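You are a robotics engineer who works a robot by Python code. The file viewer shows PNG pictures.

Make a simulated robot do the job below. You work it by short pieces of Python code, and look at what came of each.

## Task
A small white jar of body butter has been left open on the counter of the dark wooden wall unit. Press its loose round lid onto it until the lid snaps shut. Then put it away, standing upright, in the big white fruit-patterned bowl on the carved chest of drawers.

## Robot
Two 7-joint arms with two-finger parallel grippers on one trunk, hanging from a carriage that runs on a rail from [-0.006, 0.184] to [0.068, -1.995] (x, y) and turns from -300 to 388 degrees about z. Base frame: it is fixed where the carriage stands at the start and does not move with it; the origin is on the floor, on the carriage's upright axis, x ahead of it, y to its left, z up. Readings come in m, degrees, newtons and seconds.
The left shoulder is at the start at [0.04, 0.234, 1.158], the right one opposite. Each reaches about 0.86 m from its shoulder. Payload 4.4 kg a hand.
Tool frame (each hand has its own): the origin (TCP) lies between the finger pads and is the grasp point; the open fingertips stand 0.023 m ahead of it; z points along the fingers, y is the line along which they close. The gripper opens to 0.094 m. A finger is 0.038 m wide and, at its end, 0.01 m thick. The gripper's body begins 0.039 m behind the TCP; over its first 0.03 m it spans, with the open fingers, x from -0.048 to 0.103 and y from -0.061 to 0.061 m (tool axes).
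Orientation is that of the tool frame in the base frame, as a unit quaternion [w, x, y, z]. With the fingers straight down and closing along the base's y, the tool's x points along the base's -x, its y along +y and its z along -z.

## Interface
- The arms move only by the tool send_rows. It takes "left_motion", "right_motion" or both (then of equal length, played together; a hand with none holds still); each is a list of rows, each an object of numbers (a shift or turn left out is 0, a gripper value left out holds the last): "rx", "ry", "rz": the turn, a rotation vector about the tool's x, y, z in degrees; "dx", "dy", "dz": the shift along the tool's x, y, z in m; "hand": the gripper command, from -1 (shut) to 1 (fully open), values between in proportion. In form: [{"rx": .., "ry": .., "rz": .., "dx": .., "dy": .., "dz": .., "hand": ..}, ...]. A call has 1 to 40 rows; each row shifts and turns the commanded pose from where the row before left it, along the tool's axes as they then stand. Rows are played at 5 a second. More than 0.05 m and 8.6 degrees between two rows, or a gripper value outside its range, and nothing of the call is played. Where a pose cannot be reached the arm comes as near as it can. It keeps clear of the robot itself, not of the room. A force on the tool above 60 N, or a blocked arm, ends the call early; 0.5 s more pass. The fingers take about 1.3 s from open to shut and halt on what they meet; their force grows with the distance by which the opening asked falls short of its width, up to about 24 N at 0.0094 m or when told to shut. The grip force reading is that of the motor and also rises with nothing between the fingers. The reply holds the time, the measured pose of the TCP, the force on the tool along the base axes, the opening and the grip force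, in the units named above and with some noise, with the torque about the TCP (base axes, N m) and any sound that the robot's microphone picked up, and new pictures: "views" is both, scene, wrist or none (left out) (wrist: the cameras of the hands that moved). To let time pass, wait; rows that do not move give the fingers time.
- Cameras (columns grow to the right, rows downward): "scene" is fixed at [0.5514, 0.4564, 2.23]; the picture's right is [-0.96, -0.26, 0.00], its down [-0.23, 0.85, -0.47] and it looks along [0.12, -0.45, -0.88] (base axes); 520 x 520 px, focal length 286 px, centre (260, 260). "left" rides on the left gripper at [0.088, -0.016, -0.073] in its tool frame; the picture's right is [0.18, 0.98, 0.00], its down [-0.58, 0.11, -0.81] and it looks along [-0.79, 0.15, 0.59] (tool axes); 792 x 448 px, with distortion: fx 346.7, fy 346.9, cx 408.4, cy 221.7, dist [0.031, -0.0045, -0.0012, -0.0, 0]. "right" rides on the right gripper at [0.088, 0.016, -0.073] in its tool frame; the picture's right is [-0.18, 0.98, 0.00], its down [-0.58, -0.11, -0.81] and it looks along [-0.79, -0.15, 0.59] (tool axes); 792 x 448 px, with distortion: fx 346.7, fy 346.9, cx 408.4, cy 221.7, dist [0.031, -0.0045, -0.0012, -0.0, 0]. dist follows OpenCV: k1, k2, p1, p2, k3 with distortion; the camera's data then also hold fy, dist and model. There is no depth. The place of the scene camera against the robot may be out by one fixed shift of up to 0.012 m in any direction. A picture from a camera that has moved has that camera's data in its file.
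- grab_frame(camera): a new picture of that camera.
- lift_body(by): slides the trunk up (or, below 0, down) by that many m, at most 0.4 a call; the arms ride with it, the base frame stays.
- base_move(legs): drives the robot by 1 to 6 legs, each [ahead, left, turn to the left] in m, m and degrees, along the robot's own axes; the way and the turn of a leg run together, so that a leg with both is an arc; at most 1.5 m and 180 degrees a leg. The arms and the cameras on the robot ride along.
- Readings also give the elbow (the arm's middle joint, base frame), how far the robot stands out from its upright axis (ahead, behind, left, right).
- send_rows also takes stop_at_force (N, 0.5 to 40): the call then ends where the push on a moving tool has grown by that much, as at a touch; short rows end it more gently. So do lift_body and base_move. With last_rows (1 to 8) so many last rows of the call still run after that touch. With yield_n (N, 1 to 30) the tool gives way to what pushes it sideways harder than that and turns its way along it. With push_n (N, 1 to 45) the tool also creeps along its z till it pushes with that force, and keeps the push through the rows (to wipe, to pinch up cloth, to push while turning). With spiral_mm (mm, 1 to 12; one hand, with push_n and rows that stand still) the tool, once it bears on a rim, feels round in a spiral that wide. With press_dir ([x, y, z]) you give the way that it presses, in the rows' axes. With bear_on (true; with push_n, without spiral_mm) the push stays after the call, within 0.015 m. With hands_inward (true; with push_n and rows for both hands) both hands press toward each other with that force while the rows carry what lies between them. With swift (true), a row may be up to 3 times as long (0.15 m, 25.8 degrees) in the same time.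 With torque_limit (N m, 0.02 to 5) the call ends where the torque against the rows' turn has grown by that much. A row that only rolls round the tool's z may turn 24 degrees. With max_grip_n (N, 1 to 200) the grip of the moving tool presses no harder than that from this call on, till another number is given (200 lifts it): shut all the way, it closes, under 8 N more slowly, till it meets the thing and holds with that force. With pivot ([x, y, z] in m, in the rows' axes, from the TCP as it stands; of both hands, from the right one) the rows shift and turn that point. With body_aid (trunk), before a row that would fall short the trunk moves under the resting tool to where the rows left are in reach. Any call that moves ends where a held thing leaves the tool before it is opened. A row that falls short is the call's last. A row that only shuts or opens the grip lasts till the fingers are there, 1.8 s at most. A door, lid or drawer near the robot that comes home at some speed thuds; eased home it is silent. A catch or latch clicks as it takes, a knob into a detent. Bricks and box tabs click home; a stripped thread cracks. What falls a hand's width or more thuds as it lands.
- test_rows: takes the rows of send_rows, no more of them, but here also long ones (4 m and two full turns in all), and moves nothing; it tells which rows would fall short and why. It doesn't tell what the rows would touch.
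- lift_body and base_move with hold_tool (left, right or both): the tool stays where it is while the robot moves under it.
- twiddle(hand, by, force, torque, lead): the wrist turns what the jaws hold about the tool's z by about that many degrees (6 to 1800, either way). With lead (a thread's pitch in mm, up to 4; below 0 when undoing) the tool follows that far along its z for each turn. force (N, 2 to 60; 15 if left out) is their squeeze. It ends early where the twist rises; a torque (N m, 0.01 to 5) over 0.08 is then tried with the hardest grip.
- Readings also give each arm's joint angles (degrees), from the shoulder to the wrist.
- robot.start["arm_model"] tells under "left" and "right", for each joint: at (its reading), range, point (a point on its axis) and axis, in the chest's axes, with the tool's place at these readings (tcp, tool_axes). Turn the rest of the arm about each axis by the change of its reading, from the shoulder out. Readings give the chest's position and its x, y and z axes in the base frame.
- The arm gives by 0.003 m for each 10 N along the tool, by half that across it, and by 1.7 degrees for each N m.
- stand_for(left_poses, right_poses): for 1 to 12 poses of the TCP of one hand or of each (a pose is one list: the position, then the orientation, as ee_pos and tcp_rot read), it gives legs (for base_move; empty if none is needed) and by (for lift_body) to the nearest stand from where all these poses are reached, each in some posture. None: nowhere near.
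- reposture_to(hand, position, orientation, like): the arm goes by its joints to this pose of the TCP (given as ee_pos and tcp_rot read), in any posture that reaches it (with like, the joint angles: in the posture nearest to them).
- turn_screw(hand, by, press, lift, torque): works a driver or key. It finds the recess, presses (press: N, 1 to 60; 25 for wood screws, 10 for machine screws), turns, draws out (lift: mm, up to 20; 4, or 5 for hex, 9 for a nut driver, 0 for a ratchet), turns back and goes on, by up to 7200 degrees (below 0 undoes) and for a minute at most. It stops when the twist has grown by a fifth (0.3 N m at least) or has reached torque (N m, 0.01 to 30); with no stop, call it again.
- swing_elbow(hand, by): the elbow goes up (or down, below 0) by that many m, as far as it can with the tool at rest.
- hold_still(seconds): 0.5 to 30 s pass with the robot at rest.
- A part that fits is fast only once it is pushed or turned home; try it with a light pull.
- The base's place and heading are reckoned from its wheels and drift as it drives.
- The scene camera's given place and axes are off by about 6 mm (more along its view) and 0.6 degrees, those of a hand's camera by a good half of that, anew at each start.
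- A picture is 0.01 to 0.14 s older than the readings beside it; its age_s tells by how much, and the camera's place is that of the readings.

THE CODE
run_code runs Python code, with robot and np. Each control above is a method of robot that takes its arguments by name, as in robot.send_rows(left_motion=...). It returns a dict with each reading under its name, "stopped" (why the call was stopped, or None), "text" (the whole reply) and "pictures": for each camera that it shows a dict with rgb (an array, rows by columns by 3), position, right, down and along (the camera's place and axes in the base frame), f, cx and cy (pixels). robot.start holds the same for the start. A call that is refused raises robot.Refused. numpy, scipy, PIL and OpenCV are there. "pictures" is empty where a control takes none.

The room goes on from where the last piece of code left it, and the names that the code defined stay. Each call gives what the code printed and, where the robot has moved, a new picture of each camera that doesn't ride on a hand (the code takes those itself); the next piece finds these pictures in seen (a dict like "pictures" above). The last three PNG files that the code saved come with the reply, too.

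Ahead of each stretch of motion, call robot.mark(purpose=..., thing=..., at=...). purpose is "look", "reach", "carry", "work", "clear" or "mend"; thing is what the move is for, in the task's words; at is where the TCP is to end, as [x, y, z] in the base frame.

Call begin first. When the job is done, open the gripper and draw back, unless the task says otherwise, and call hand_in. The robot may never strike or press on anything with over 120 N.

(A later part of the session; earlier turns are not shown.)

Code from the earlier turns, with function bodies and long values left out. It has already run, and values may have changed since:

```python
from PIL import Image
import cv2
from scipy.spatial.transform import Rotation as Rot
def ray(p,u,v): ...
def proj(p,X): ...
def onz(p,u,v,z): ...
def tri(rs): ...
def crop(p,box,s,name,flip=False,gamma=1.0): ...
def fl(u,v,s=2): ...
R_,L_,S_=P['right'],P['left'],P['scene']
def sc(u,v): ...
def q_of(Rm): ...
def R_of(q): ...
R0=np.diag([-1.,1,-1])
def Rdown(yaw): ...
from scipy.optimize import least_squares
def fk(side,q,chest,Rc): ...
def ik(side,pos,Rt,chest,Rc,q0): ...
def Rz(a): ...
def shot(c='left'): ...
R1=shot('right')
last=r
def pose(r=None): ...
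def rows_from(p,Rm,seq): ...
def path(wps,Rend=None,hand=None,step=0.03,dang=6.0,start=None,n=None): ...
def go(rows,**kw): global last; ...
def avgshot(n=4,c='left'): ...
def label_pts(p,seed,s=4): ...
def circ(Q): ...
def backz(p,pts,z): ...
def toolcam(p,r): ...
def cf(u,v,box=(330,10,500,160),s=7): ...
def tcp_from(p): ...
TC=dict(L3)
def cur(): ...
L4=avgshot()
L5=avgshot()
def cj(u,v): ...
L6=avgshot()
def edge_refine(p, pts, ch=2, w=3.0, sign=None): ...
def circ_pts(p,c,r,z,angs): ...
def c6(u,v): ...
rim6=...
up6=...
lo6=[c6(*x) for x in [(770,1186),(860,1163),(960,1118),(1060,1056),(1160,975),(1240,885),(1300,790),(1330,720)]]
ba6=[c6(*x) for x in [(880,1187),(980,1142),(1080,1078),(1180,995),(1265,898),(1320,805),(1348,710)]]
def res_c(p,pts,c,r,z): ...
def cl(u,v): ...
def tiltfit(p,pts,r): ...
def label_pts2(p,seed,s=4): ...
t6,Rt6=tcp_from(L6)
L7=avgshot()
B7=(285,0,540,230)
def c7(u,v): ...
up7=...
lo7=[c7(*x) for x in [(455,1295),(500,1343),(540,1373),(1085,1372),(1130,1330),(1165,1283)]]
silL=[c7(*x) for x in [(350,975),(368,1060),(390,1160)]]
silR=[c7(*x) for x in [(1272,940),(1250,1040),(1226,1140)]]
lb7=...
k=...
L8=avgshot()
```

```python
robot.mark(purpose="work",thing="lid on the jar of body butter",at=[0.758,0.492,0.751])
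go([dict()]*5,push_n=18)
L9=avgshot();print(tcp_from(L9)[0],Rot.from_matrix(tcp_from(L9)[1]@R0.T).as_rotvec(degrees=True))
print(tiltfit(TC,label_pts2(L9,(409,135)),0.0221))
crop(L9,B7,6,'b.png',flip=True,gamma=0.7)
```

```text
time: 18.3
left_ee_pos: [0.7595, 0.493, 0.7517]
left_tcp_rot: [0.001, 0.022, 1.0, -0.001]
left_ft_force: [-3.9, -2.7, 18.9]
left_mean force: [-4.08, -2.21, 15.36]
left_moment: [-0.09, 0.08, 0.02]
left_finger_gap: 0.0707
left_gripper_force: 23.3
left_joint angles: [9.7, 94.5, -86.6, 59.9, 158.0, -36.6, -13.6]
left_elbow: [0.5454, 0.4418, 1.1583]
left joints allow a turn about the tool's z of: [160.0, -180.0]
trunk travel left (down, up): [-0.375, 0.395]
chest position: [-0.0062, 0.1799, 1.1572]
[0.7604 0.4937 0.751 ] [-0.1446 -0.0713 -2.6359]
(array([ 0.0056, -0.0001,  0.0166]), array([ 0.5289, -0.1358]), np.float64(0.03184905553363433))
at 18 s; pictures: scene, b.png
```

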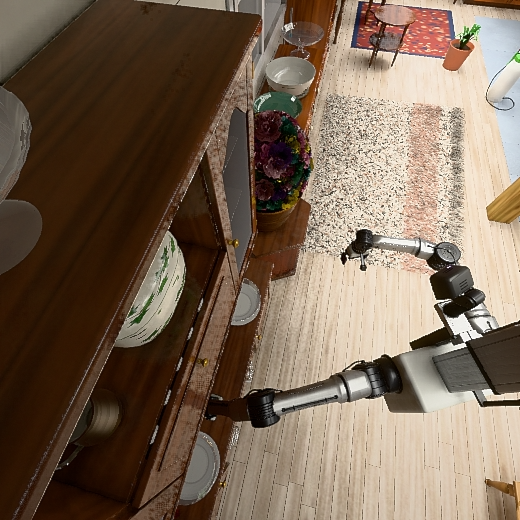

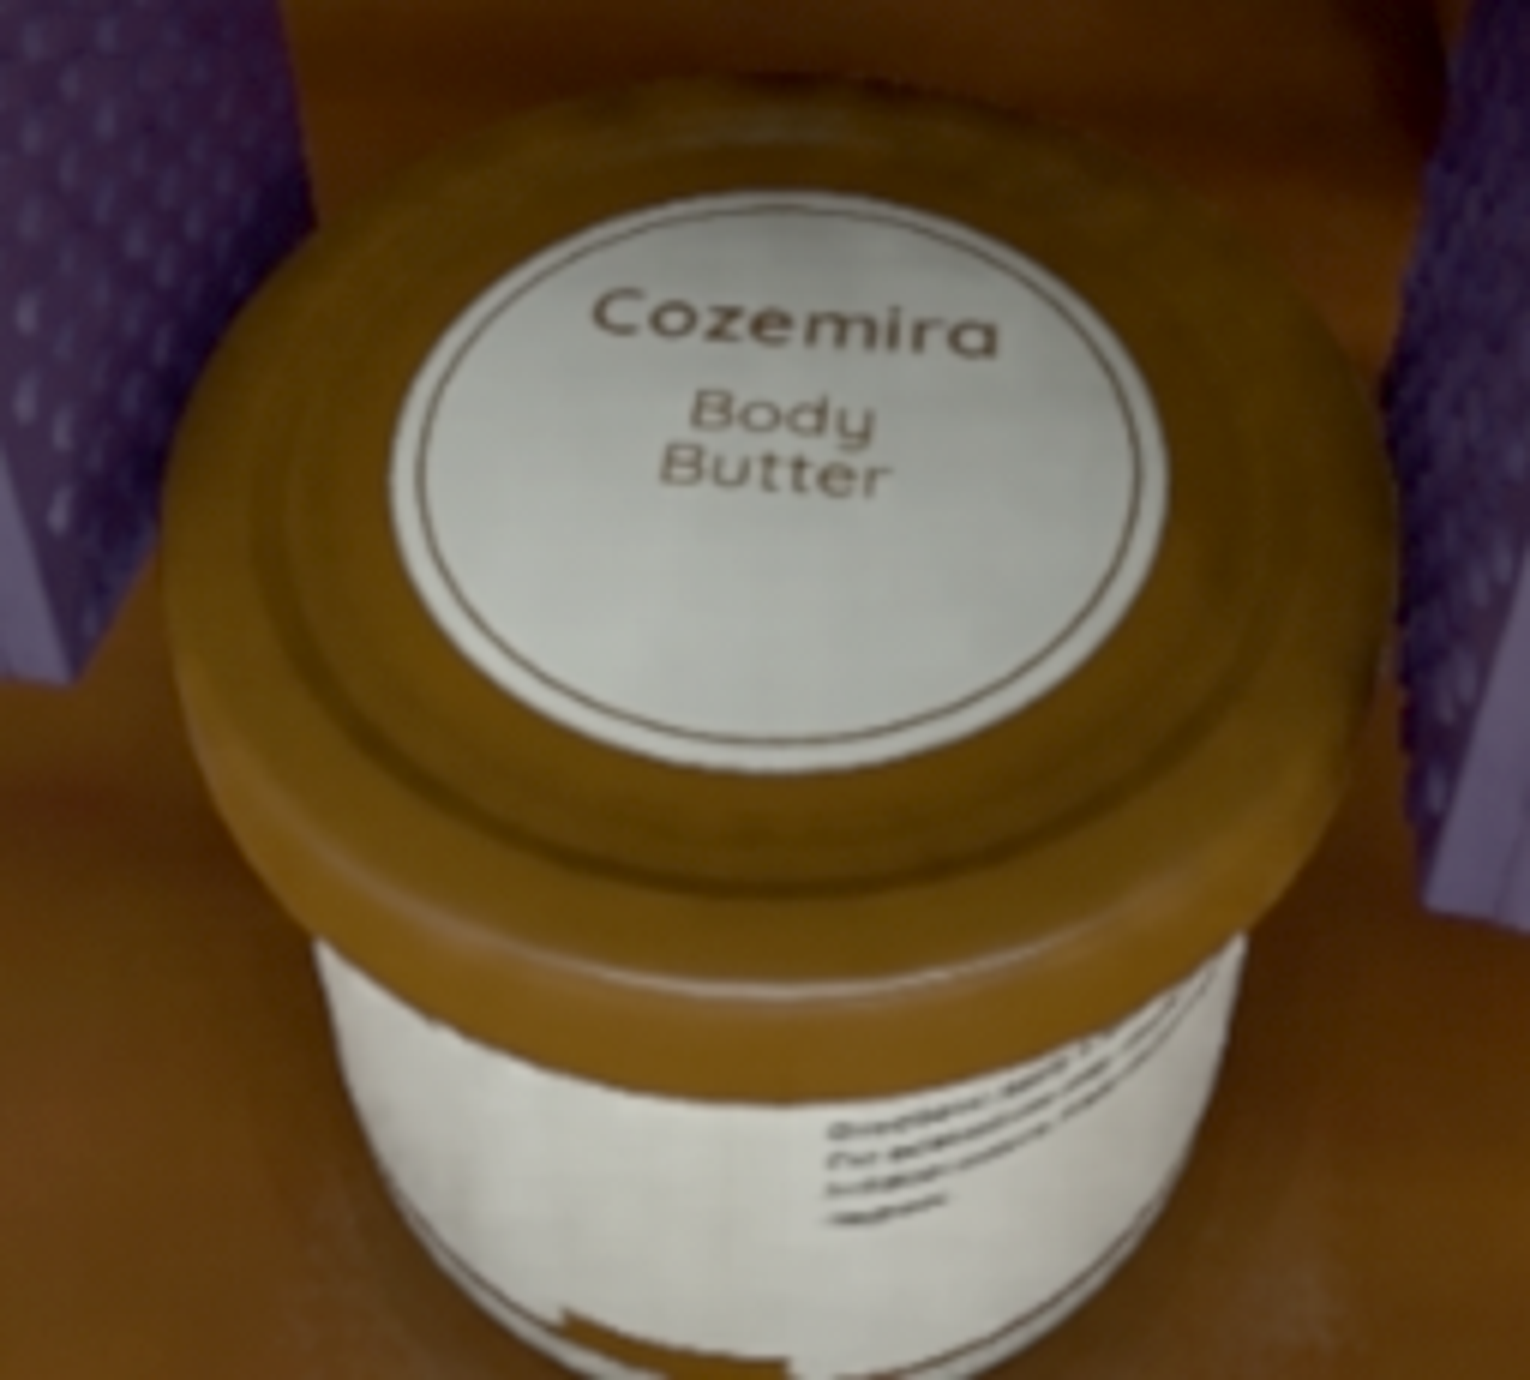

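```python
print('ped1',tri([ray(S_,309.5,206.5),ray(R1,*fl(738,432))]))
print('ped2',tri([ray(S_,303.5,243.5),ray(R1,*fl(630,615))]))
print('ped3',tri([ray(S_,300.5,198.5),ray(R1,*fl(617,353))]))
print('ped4',tri([ray(S_,252,256.5),ray(R1,*fl(225,697))]))
sil=[(272,111),(290,117),(303,133),(311,152),(314,167),(310,185),(303,196)]
for zc in (1.0,1.1,1.2):
    def f(x):
        c=np.array([x[0],x[1],zc]);return [np.linalg.norm(np.cross(c-o,d))-x[2] for o,d in [ray(S_,*uv) for uv in sil]]
    s=least_squares(f,[0.85,-0.8,0.25]).x;print(zc,s,'xmin',s[0]-s[2])
for z in (0.7,0.8,0.9): print('pot rim',z,circ(backz(R1,[fl(*x) for x in [(100,210),(66,245),(90,275),(170,295),(290,305)]],z)))
ch=np.array([-0.006,0.179,1.157]);Rc=Rz(-60.7);q=np.array(last['left_joint angles'])
for tgt,yaw in [([0.755,0.485,0.79],-3),([0.66,0.38,0.83],-8),([0.56,0.2,0.95],-12),([0.48,-0.05,1.1],-15)]:
    q,e=ik('left',np.array(tgt),Rdown(yaw),ch,Rc,q);el=fk('left',q,ch,Rc)[2][3];print(tgt,q.round(0),round(e,2),'elbow',el,'in trunk',Rc.T@(el-ch),Rc.T@(np.array(tgt)-ch))
```

```text
ped1 (array([ 0.5522, -0.9628,  0.5199]), [np.float64(0.0007259736437233621), np.float64(0.0007259736437234946)])
ped2 (array([ 0.5327, -0.6159,  0.5385]), [np.float64(0.0023930448047878054), np.float64(0.0023930448047881706)])
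ped3 (array([ 0.6328, -0.8422,  0.7035]), [np.float64(0.018252808078338466), np.float64(0.01825280807833828)])
ped4 (array([ 0.8535, -0.4409,  0.5057]), [np.float64(0.001980626760103076), np.float64(0.001980626760103065)])
1.0 [ 0.8815 -0.7762  0.3032] xmin 0.5783745530198174
1.1 [ 0.8547 -0.676   0.2785] xmin 0.5761814999218074
1.2 [ 0.8279 -0.5758  0.2539] xmin 0.5739884468369357
pot rim 0.7 (array([ 1.251 , -1.2641]), np.float64(0.49377840170037973), np.float64(0.0032783269827752226))
pot rim 0.8 (array([ 0.9788, -0.9792]), np.float64(0.3576387817112954), np.float64(0.002374459604011757))
pot rim 0.9 (array([ 0.7065, -0.6944]), np.float64(0.2214991617222252), np.float64(0.0014705922252482354))
[0.755, 0.485, 0.79] [  9. 101. -84.  67. 155. -36. -10.] 0.0 elbow [0.5424 0.4441 1.1972] in trunk [0.0372 0.608  0.0402] [ 0.1056  0.8134 -0.367 ]
[0.66, 0.38, 0.83] [-13. 117. -66. 103. 148. -16.   4.] 0.0 elbow [0.5416 0.3889 1.2968] in trunk [0.0849 0.5803 0.1398] [ 0.1506  0.6792 -0.327 ]
[0.56, 0.2, 0.95] [-22. 146. -42. 131. 143. -12.  34.] 0.01 elbow [0.4813 0.253  1.425 ] in trunk [0.1739 0.4612 0.268 ] [ 0.2587  0.5039 -0.207 ]
[0.48, -0.05, 1.1] [-23. 146.  13. 118. 133. -54.  77.] 0.0 elbow [0.4689 0.2274 1.435 ] in trunk [0.1902 0.4378 0.278 ] [ 0.4375  0.3118 -0.057 ]
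at 18 s; pictures: none, as the robot has not moved
```

```python
robot.mark(purpose="carry",thing="closed jar of body butter",at=[0.752,0.488,0.778])
go([dict(dz=-0.003),dict(dz=-0.004),dict(dz=-0.005),dict(dz=-0.007,dx=0.001,dy=-0.001),dict(dz=-0.008,dx=0.003,dy=-0.002),dict(dz=-0.005,dx=0.003,dy=-0.002)])
L10=avgshot();print(tcp_from(L10)[0],Rot.from_matrix(tcp_from(L10)[1]@R0.T).as_rotvec(degrees=True))
print(tiltfit(TC,label_pts2(L10,(409,135)),0.0221))
crop(L10,B7,6,'b.png',flip=True,gamma=0.7)
```

```text
time: 20.0
left_ee_pos: [0.7511, 0.488, 0.777]
left_tcp_rot: [0.001, 0.024, 1.0, 0.0]
left_ft_force: [0.3, -1.0, -2.0]
left_moment: [0.0, -0.01, 0.01]
left_finger_gap: 0.0707
left_gripper_force: 23.8
left_joint angles: [9.4, 99.4, -85.6, 66.7, 155.8, -35.1, -11.0]
left_elbow: [0.5438, 0.4437, 1.1887]
left joints allow a turn about the tool's z of: [170.0, -180.0]
trunk travel left (down, up): [-0.375, 0.395]
chest position: [-0.0053, 0.1783, 1.1575]
[0.7509 0.488  0.7761] [ 0.0963 -0.0421 -2.7327]
(array([ 0.0061, -0.0002,  0.0163]), array([ 1.5792, -0.9123]), np.float64(0.5549395220322083))
at 20 s; pictures: scene, b.png
```

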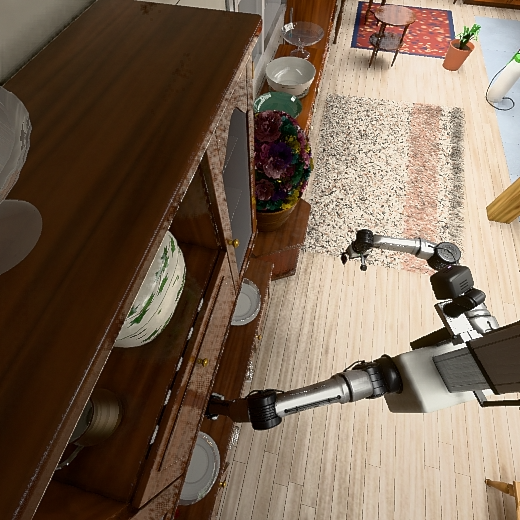

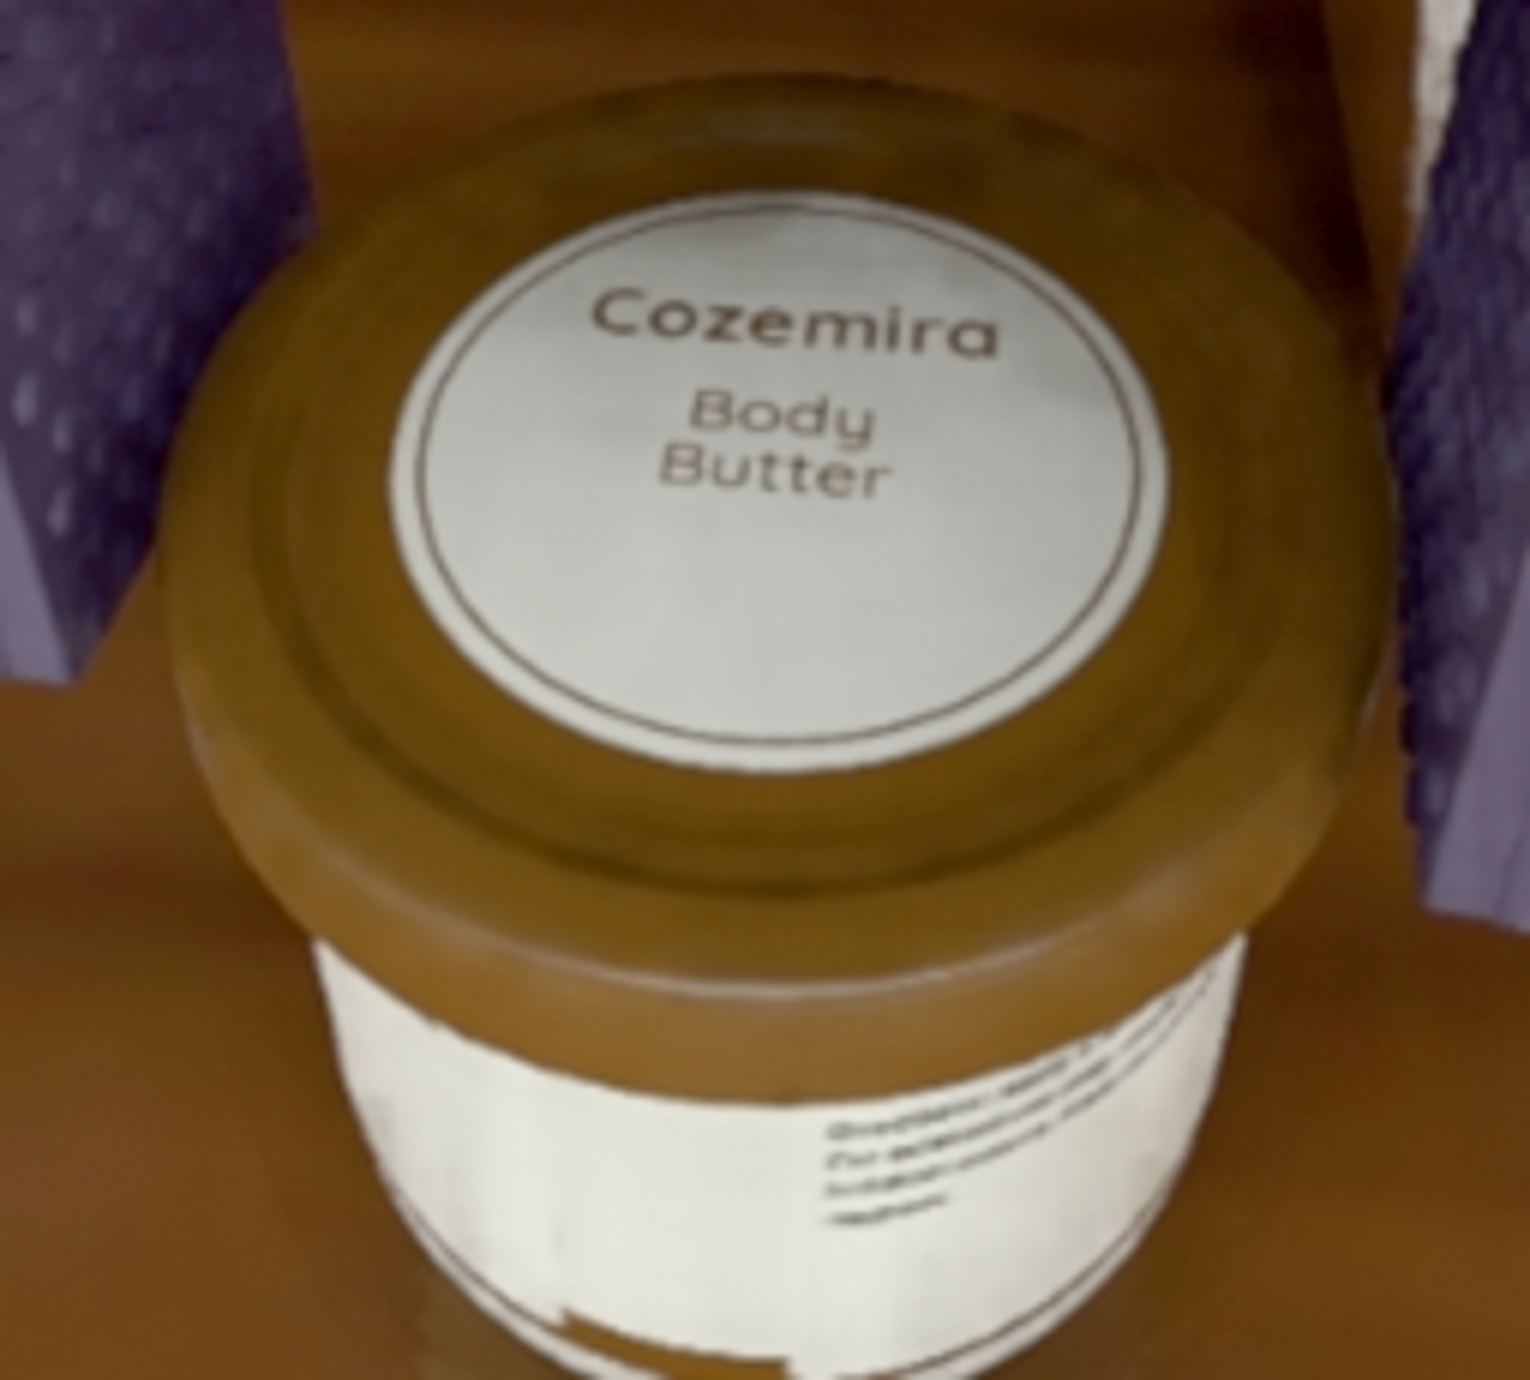

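```python
st=cur()
rows=path([[0.675,0.40,0.808],[0.59,0.23,0.925],[0.48,-0.04,1.12]],Rdown(5),start=st,step=0.04)
print(len(rows),max(np.linalg.norm([r['dx'],r['dy'],r['dz']]) for r in rows))
t=robot.test_rows(left_motion=rows)['text'];print(t)
if t.startswith('every row'):
    robot.mark(purpose="carry",thing="closed jar of body butter",at=[0.48,-0.04,1.12])
    go(rows)
    print(last['stands out'])
    L11=avgshot();crop(L11,(0,0,792,448),2,'a.png',flip=True,gamma=0.7)
```

```text
23 0.039692442960196375
every row is in reach
time: 24.9
left_ee_pos: [0.4822, -0.04, 1.1191]
left_tcp_rot: [-0.001, -0.044, 0.999, 0.0]
left_ft_force: [-0.3, -0.5, -1.3]
left_moment: [0.03, 0.06, -0.03]
left_finger_gap: 0.0707
left_gripper_force: 23.2
left_joint angles: [-23.7, 135.2, 23.0, 117.8, 124.8, -65.9, 104.6]
left_elbow: [0.507, 0.2657, 1.4025]
left joints allow a turn about the tool's z of: [290.0, -70.0]
trunk travel left (down, up): [-0.375, 0.395]
chest position: [-0.0052, 0.1783, 1.1577]
[0.629, 0.094, 0.574, 0.334]
at 25 s; pictures: scene, a.png
```

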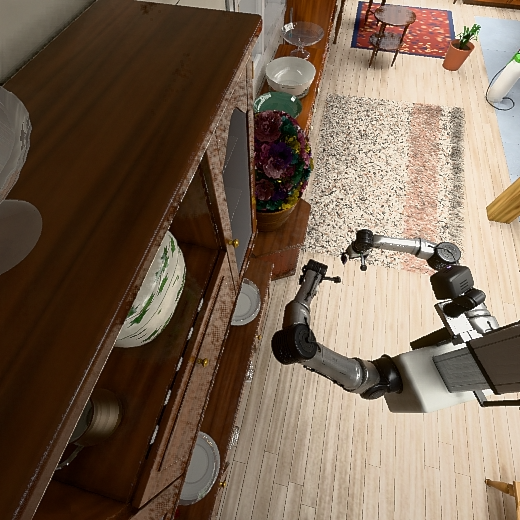

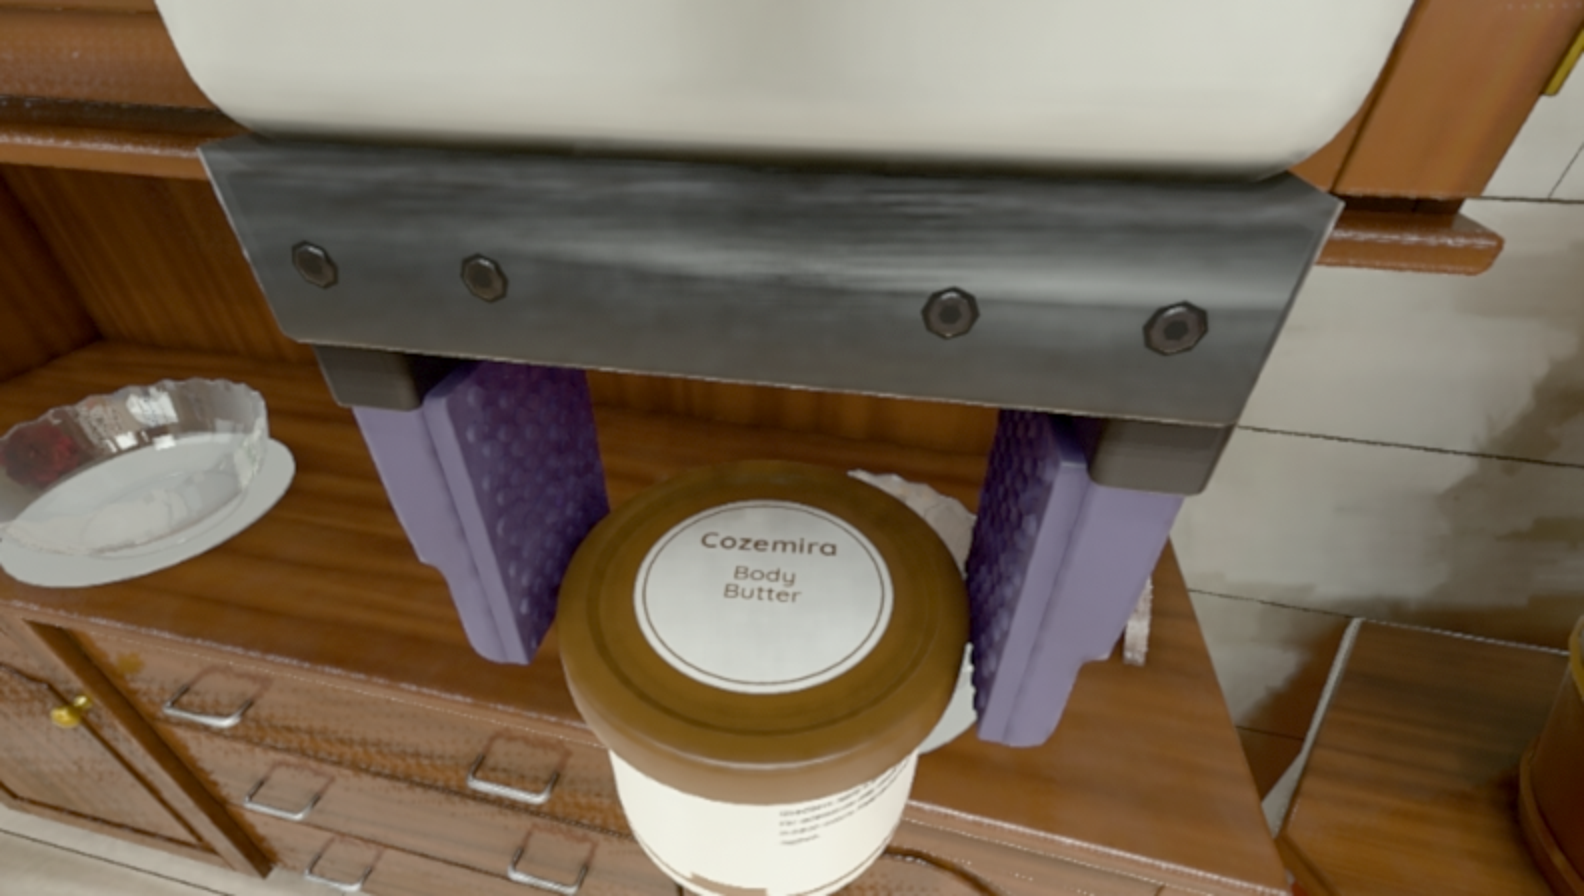

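```python
hd=last['robot x, y, heading'][2];print(last['robot x, y, heading'])
u=np.array([0.074,-2.179,0]);u/=np.linalg.norm(u)
turn=-92-hd
v1=Rz(-turn/2)@Rz(-hd)@(u*0.6)/np.sinc(turn/360)
v2=Rz(92)@(u*1.43)
print(v1,v2,turn)
robot.mark(purpose="carry",thing="closed jar of body butter",at=[0.36,-2.29,1.12])
last=robot.base_move(legs=[[float(v1[0]),float(v1[1]),float(turn)],[float(v2[0]),float(v2[1]),0.0]])
print(last['text'])
L12=avgshot();crop(L12,(0,0,792,448),2,'a.png',flip=True,gamma=0.8)
R2=shot('right');crop(R2,(0,0,792,448),2,'b.png',flip=True,gamma=0.8)
```

```text
[-0.0031, 0.1776, -60.7]
[ 0.5949 -0.1233  0.    ] [1.4266 0.0984 0.    ] -31.299999999999997
time: 83.9
left_ee_pos: [0.3789, -2.2961, 1.119]
left_tcp_rot: [-0.001, 0.214, 0.977, 0.0]
left_ft_force: [-0.7, 0.0, -1.0]
left_moment: [-0.03, 0.02, -0.04]
left_finger_gap: 0.0707
left_gripper_force: 23.8
left_joint angles: [-23.6, 135.2, 22.9, 117.8, 124.8, -65.9, 104.5]
left_elbow: [0.5523, -2.0409, 1.3997]
right_ee_pos: [0.0771, -2.4431, 0.9903]
right_tcp_rot: [0.0, 0.708, 0.706, 0.0]
right_ft_force: [-0.6, -0.5, 0.5]
right_moment: [0.01, 0.01, -0.03]
right_finger_gap: 0.0941
right_gripper_force: 0.0
right_joint angles: [91.2, 9.6, -93.0, 75.0, -88.1, 87.6, -114.6]
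right_elbow: [-0.2042, -2.276, 1.1664]
trunk travel left (down, up): [-0.375, 0.395]
robot x, y, heading: [0.0647, -1.8634, -89.8]
stands out: [0.63, 0.094, 0.574, 0.334]
chest position: [0.0621, -1.8641, 1.1578]
chest axes: [[-0.0058, -1.0, 0.0003], [1.0, -0.0058, 0.0], [0.0, 0.0003, 1.0]]
at 84 s; pictures: scene, a.png, b.png
```

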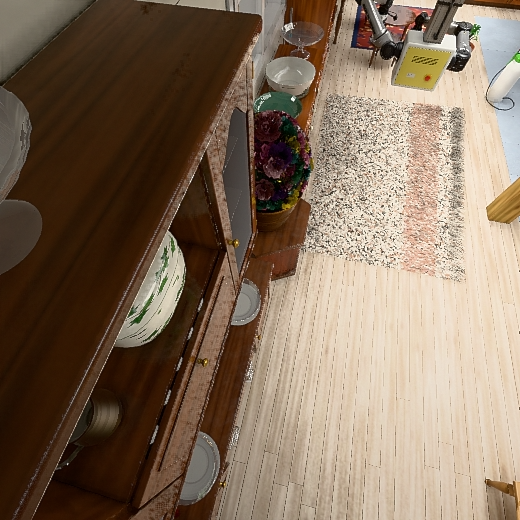

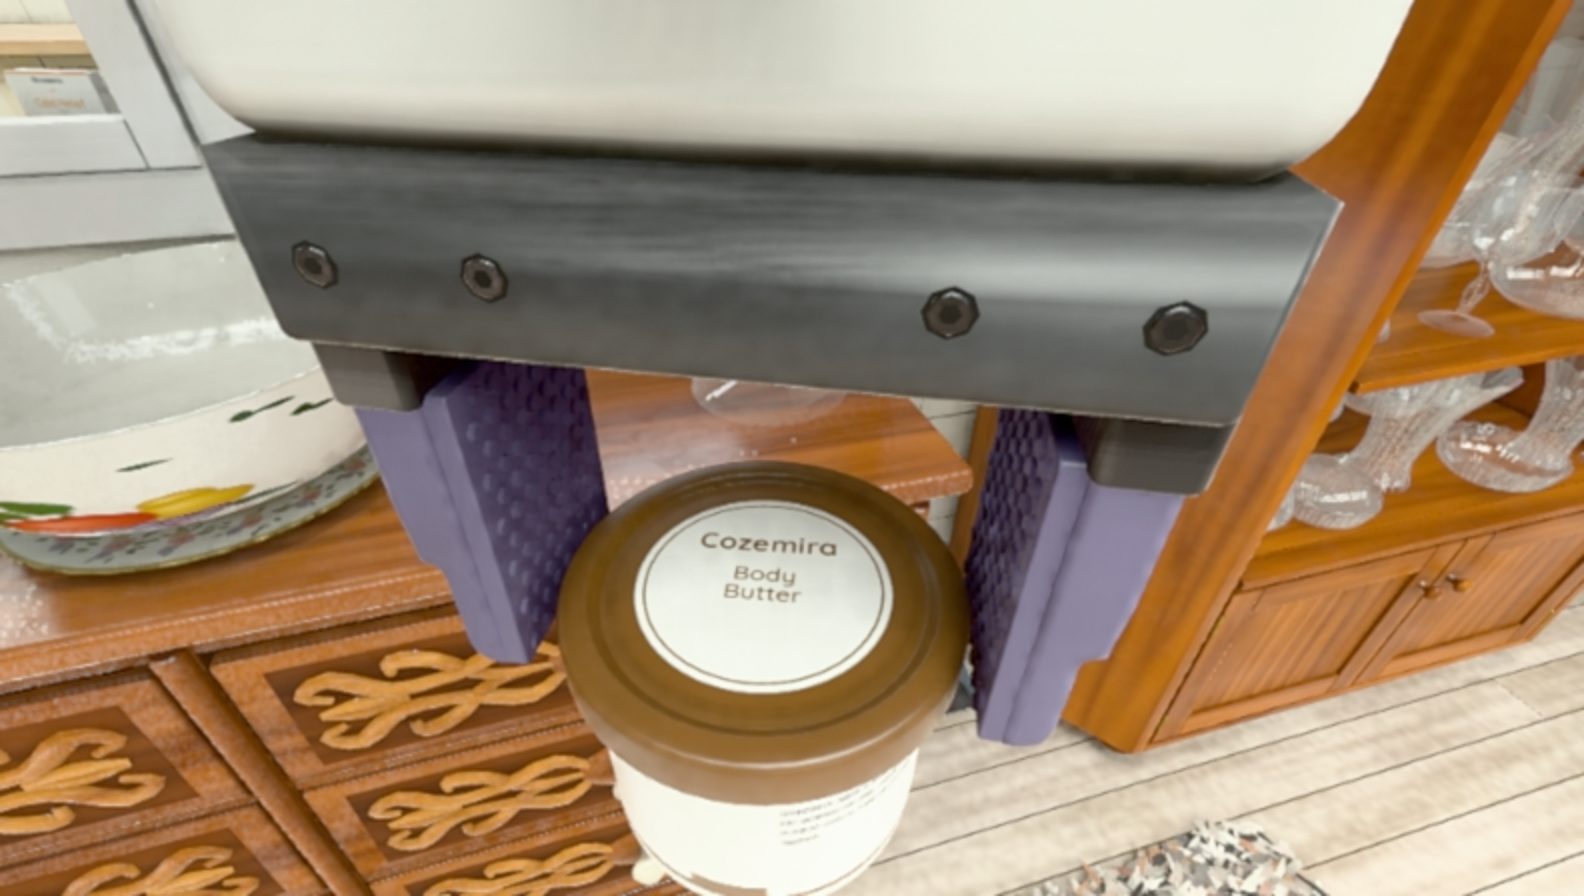

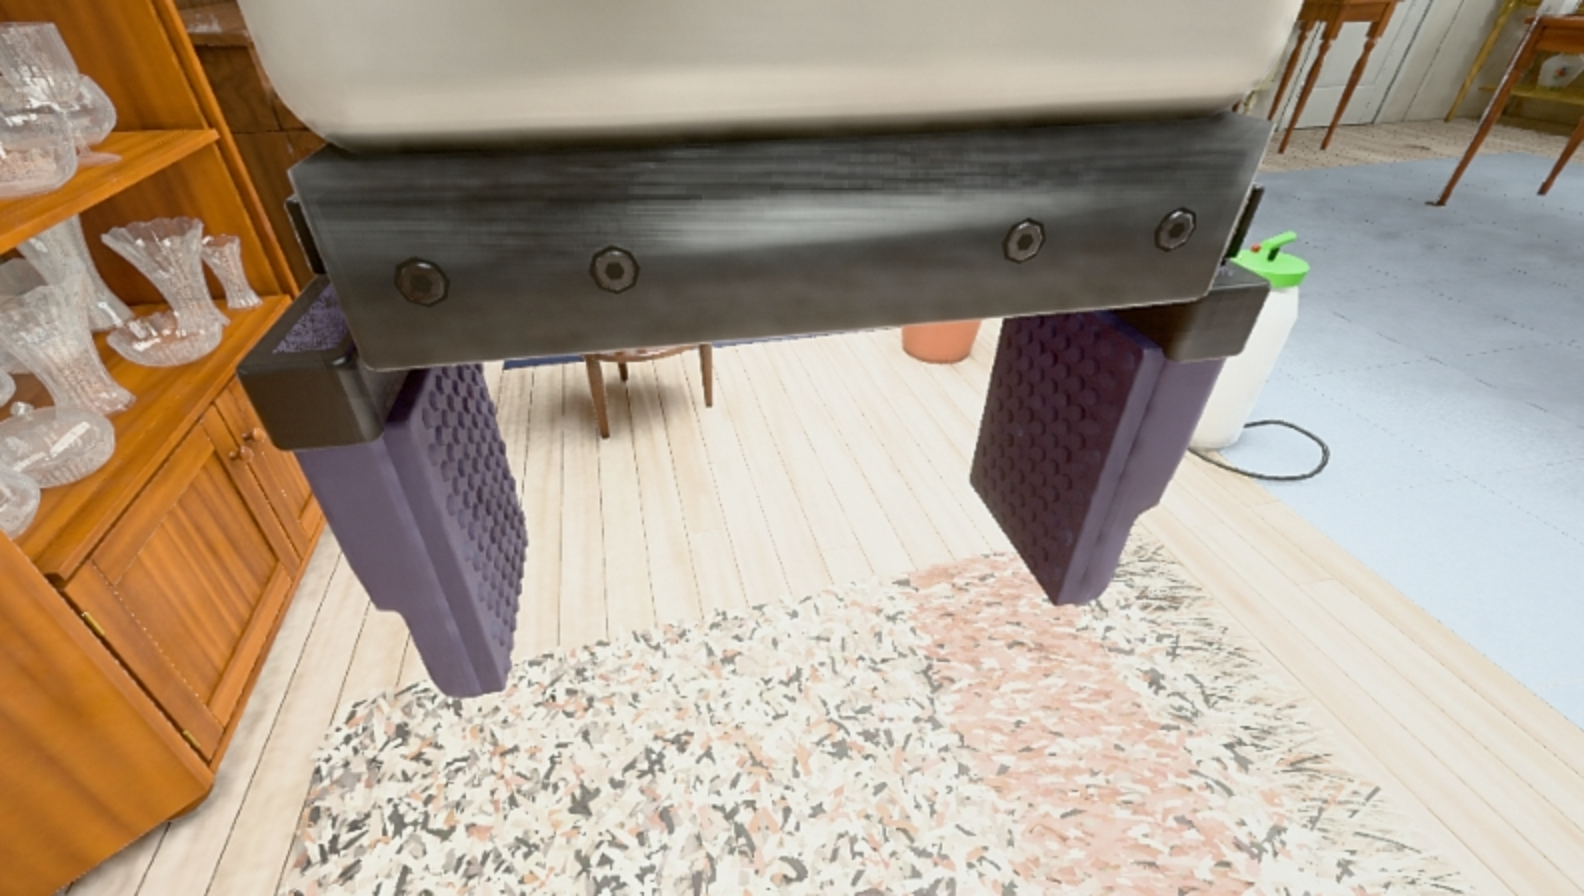

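```python
S2=avgshot(6,'scene')
def sb(u,v): return 240+u/10-0.5,10+v/10-0.5
rimS=[sb(*x) for x in [(257,605),(280,545),(350,495),(430,472),(510,465),(600,477),(690,515),(745,565),(762,615),(740,680),(680,722),(600,746),(520,750),(430,738),(340,705),(280,660)]]
rimL=[fl(*x) for x in [(2,285),(60,269),(130,253),(200,243),(232,240),(2,449),(80,437),(160,420),(240,397),(315,372)]]
def f(x): return np.r_[res_c(S_,rimS,x[:2],x[3],x[2]),res_c(L12,rimL,x[:2],x[3],x[2])]
s=least_squares(f,[0.94,-1.93,0.95,0.19]);print(s.x,s.fun.round(0));bowl=s.x
for z in (0.92,0.95,0.98): print(z,circ(backz(S_,rimS,z)),circ(backz(L12,rimL,z)))
print('chest corner',tri([ray(S_,*sb(865,392)),ray(L12,*fl(970,470))]))
for z in(0.75,0.8): print('chest edge',z,onz(L12,*fl(2,655),z),onz(L12,*fl(440,570),z),onz(L12,*fl(970,470),z),'plate',circ(backz(L12,[fl(*x) for x in [(2,548),(30,567),(100,575),(180,563),(260,542),(330,512),(378,480)]],z+0.02)))
print('stand foot',tri([ray(S_,*sb(600,440)),ray(L12,*fl(768,388))]))
crop(S2,(235,0,335,130),9,'a.png',gamma=0.8)
crop(L12,(590,140,792,448),4,'b.png',flip=True,gamma=1.3)
d=np.abs(S2['rgb'].astype(float)*S_['rgb'].mean()/S2['rgb'].mean()-S_['rgb']).mean(2)
Image.fromarray(np.clip(cv2.GaussianBlur(d,(0,0),1)*4,0,255).astype(np.uint8)).resize((1040,1040)).save('c.png')
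```

```text
[ 0.9503 -1.9354  0.9335  0.1973] [  6.   5.   4.   4.   6.   5.   2.   2.   2.   5.   4.   3.  -0.  -2.
  -1.   4.   6.   1.  -3. -12. -15.   5.  -1.  -7. -11. -10.]
0.92 (array([ 0.9551, -1.9618]), np.float64(0.202441250773315), np.float64(0.0020298085082444176)) (array([ 0.9752, -1.8978]), np.float64(0.1998123833649496), np.float64(0.002031418324860674))
0.95 (array([ 0.9459, -1.9064]), np.float64(0.19780519159530988), np.float64(0.0019833243439334545)) (array([ 0.9002, -1.9391]), np.float64(0.1778146897834918), np.float64(0.0018077759404723185))
0.98 (array([ 0.9366, -1.851 ]), np.float64(0.19316913241730152), np.float64(0.0019368401796225842)) (array([ 0.8251, -1.9804]), np.float64(0.155816996202035), np.float64(0.0015841335560840004))
chest corner (array([ 0.7408, -2.5785,  0.8072]), [np.float64(0.007966595749437031), np.float64(0.007966595749436103)])
chest edge 0.75 [ 0.7651 -1.7975  0.75  ] [ 0.7764 -2.1013  0.75  ] [ 0.7944 -2.615   0.75  ] plate (array([ 0.9939, -1.886 ]), np.float64(0.180584756013116), np.float64(0.0011374675275565408))
chest edge 0.8 [ 0.7118 -1.8512  0.8   ] [ 0.7218 -2.1207  0.8   ] [ 0.7378 -2.5764  0.8   ] plate (array([ 0.911 , -1.9318]), np.float64(0.15921377897013345), np.float64(0.0010028559858338965))
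stand foot (array([ 0.961 , -2.4446,  0.7936]), [np.float64(0.015590025152221628), np.float64(0.015590025152221496)])
at 84 s; pictures: a.png, b.png, c.png
```

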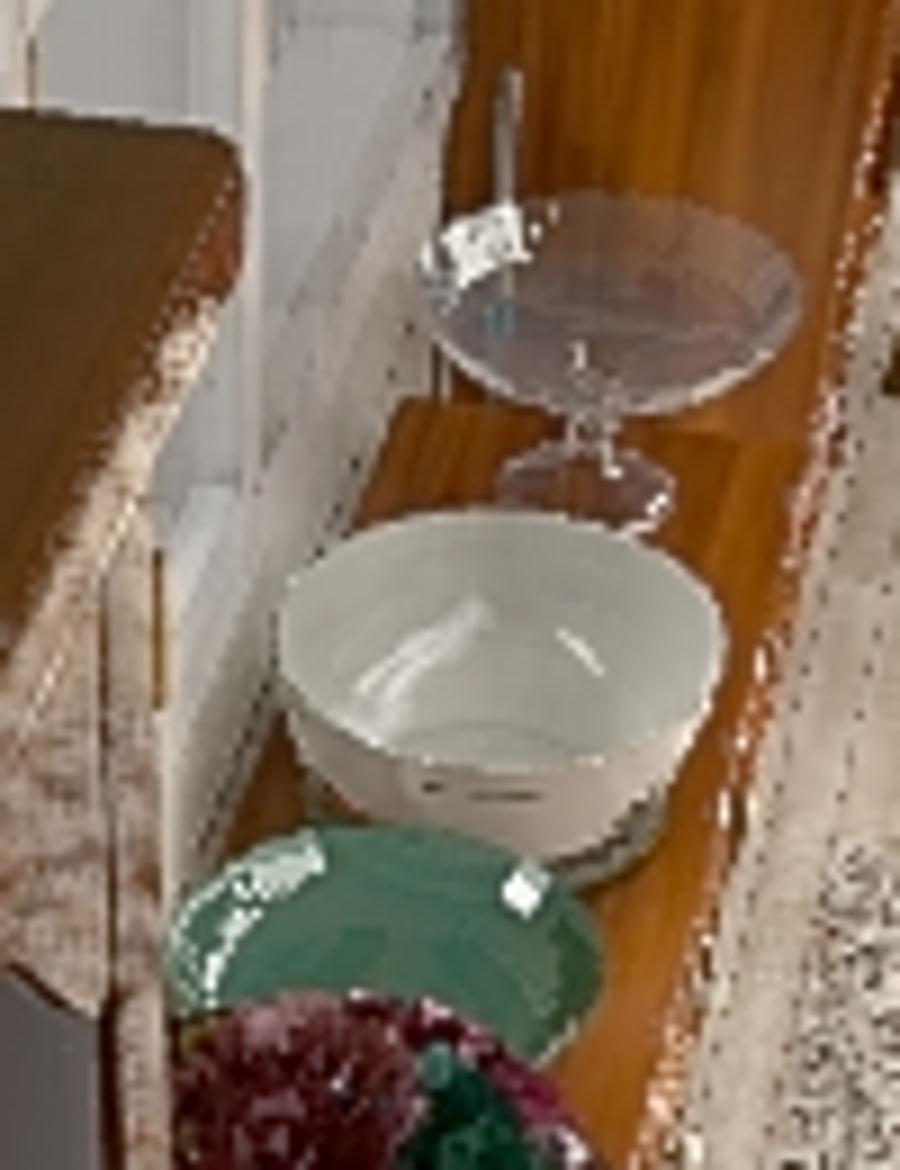

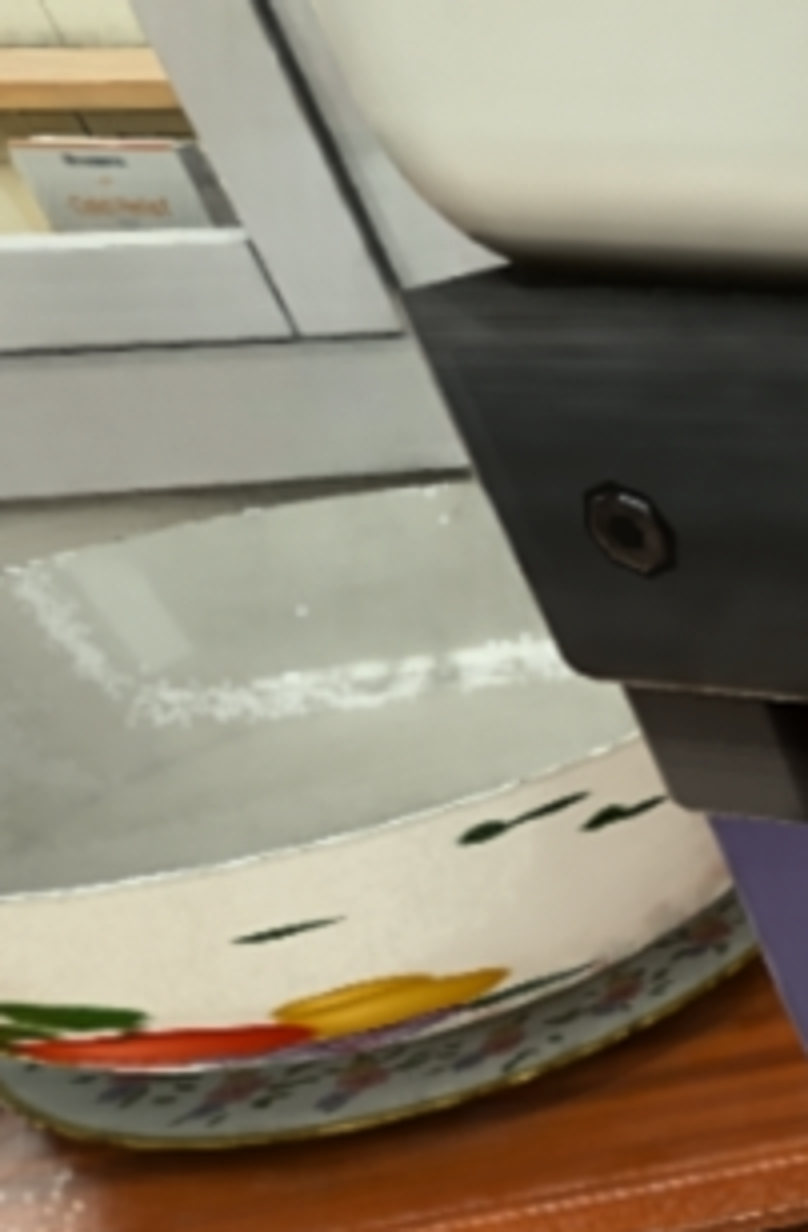

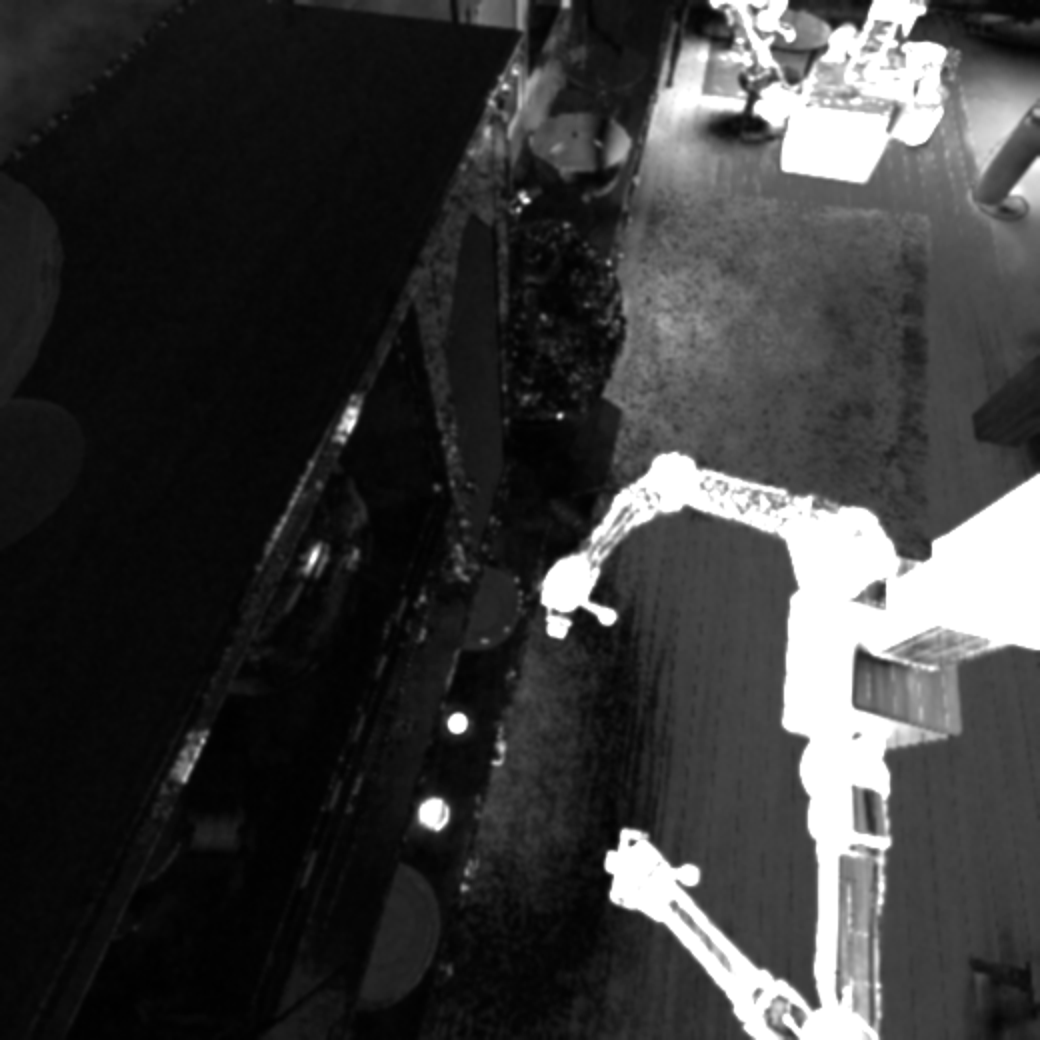

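```python
st=cur();yaw=Rot.from_matrix(st[1]@R0.T).as_rotvec(degrees=True);print(st[0],yaw);Y=float(yaw[2])
seq=[(np.array(t),Rdown(Y),None) for t in [[0.6,-2.16,1.095],[0.78,-2.04,1.06],[0.92,-1.94,1.0],[0.945,-1.92,0.93],[0.945,-1.92,0.86]]]
t=robot.test_rows(left_motion=rows_from(*st,seq))['text'];print(t)
ch=np.array(last['chest position']);Rc=np.array(last['chest axes']).T;q=np.array(last['left_joint angles'])
for p_,R__,_ in seq:
    q,e=ik('left',p_,R__,ch,Rc,q);print(p_,q.round(0),round(e,2),fk('left',q,ch,Rc)[2][3])
if t.startswith('every row'):
    robot.mark(purpose="carry",thing="closed jar of body butter",at=[0.94,-1.92,0.88])
    go(path([[0.78,-2.04,1.06]],Rdown(Y),start=st,step=0.04))
    L13=avgshot();crop(L13,(0,0,792,448),2,'a.png',flip=True,gamma=1.2)
```

```text
[ 0.38   -2.2949  1.1193] [ -0.0347   0.1165 -24.5356]
every row is in reach
[ 0.6   -2.16   1.095] [ 16. 133. -35. 120. 123. -62.  67.] 0.0 [ 0.5832 -1.8649  1.397 ]
[ 0.78 -2.04  1.06] [ 31. 131. -66.  98. 124. -63.  33.] 0.0 [ 0.599  -1.8022  1.355 ]
[ 0.92 -1.94  1.  ] [ 42. 118. -85.  65. 128. -67.   5.] 0.0 [ 0.6411 -1.8084  1.271 ]
[ 0.945 -1.92   0.93 ] [ 48. 110. -99.  54. 134. -63.  -3.] 0.0 [ 0.6587 -1.8291  1.2213]
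[ 0.945 -1.92   0.86 ] [  53.  103. -113.   49.  143.  -56.   -7.] 0.0 [ 0.6677 -1.8545  1.1826]
time: 87.5
left_ee_pos: [0.7804, -2.0399, 1.0601]
left_tcp_rot: [-0.002, 0.214, 0.977, -0.001]
left_ft_force: [0.4, -0.1, -2.4]
left_moment: [0.0, 0.02, 0.01]
left_finger_gap: 0.0707
left_gripper_force: 23.7
left_joint angles: [45.0, 127.1, -67.3, 98.5, 114.2, -72.1, 38.6]
left_elbow: [0.6128, -1.7707, 1.3104]
left joints allow a turn about the tool's z of: [210.0, -160.0]
trunk travel left (down, up): [-0.375, 0.395]
chest position: [0.062, -1.8637, 1.1576]
at 88 s; pictures: scene, a.png
```

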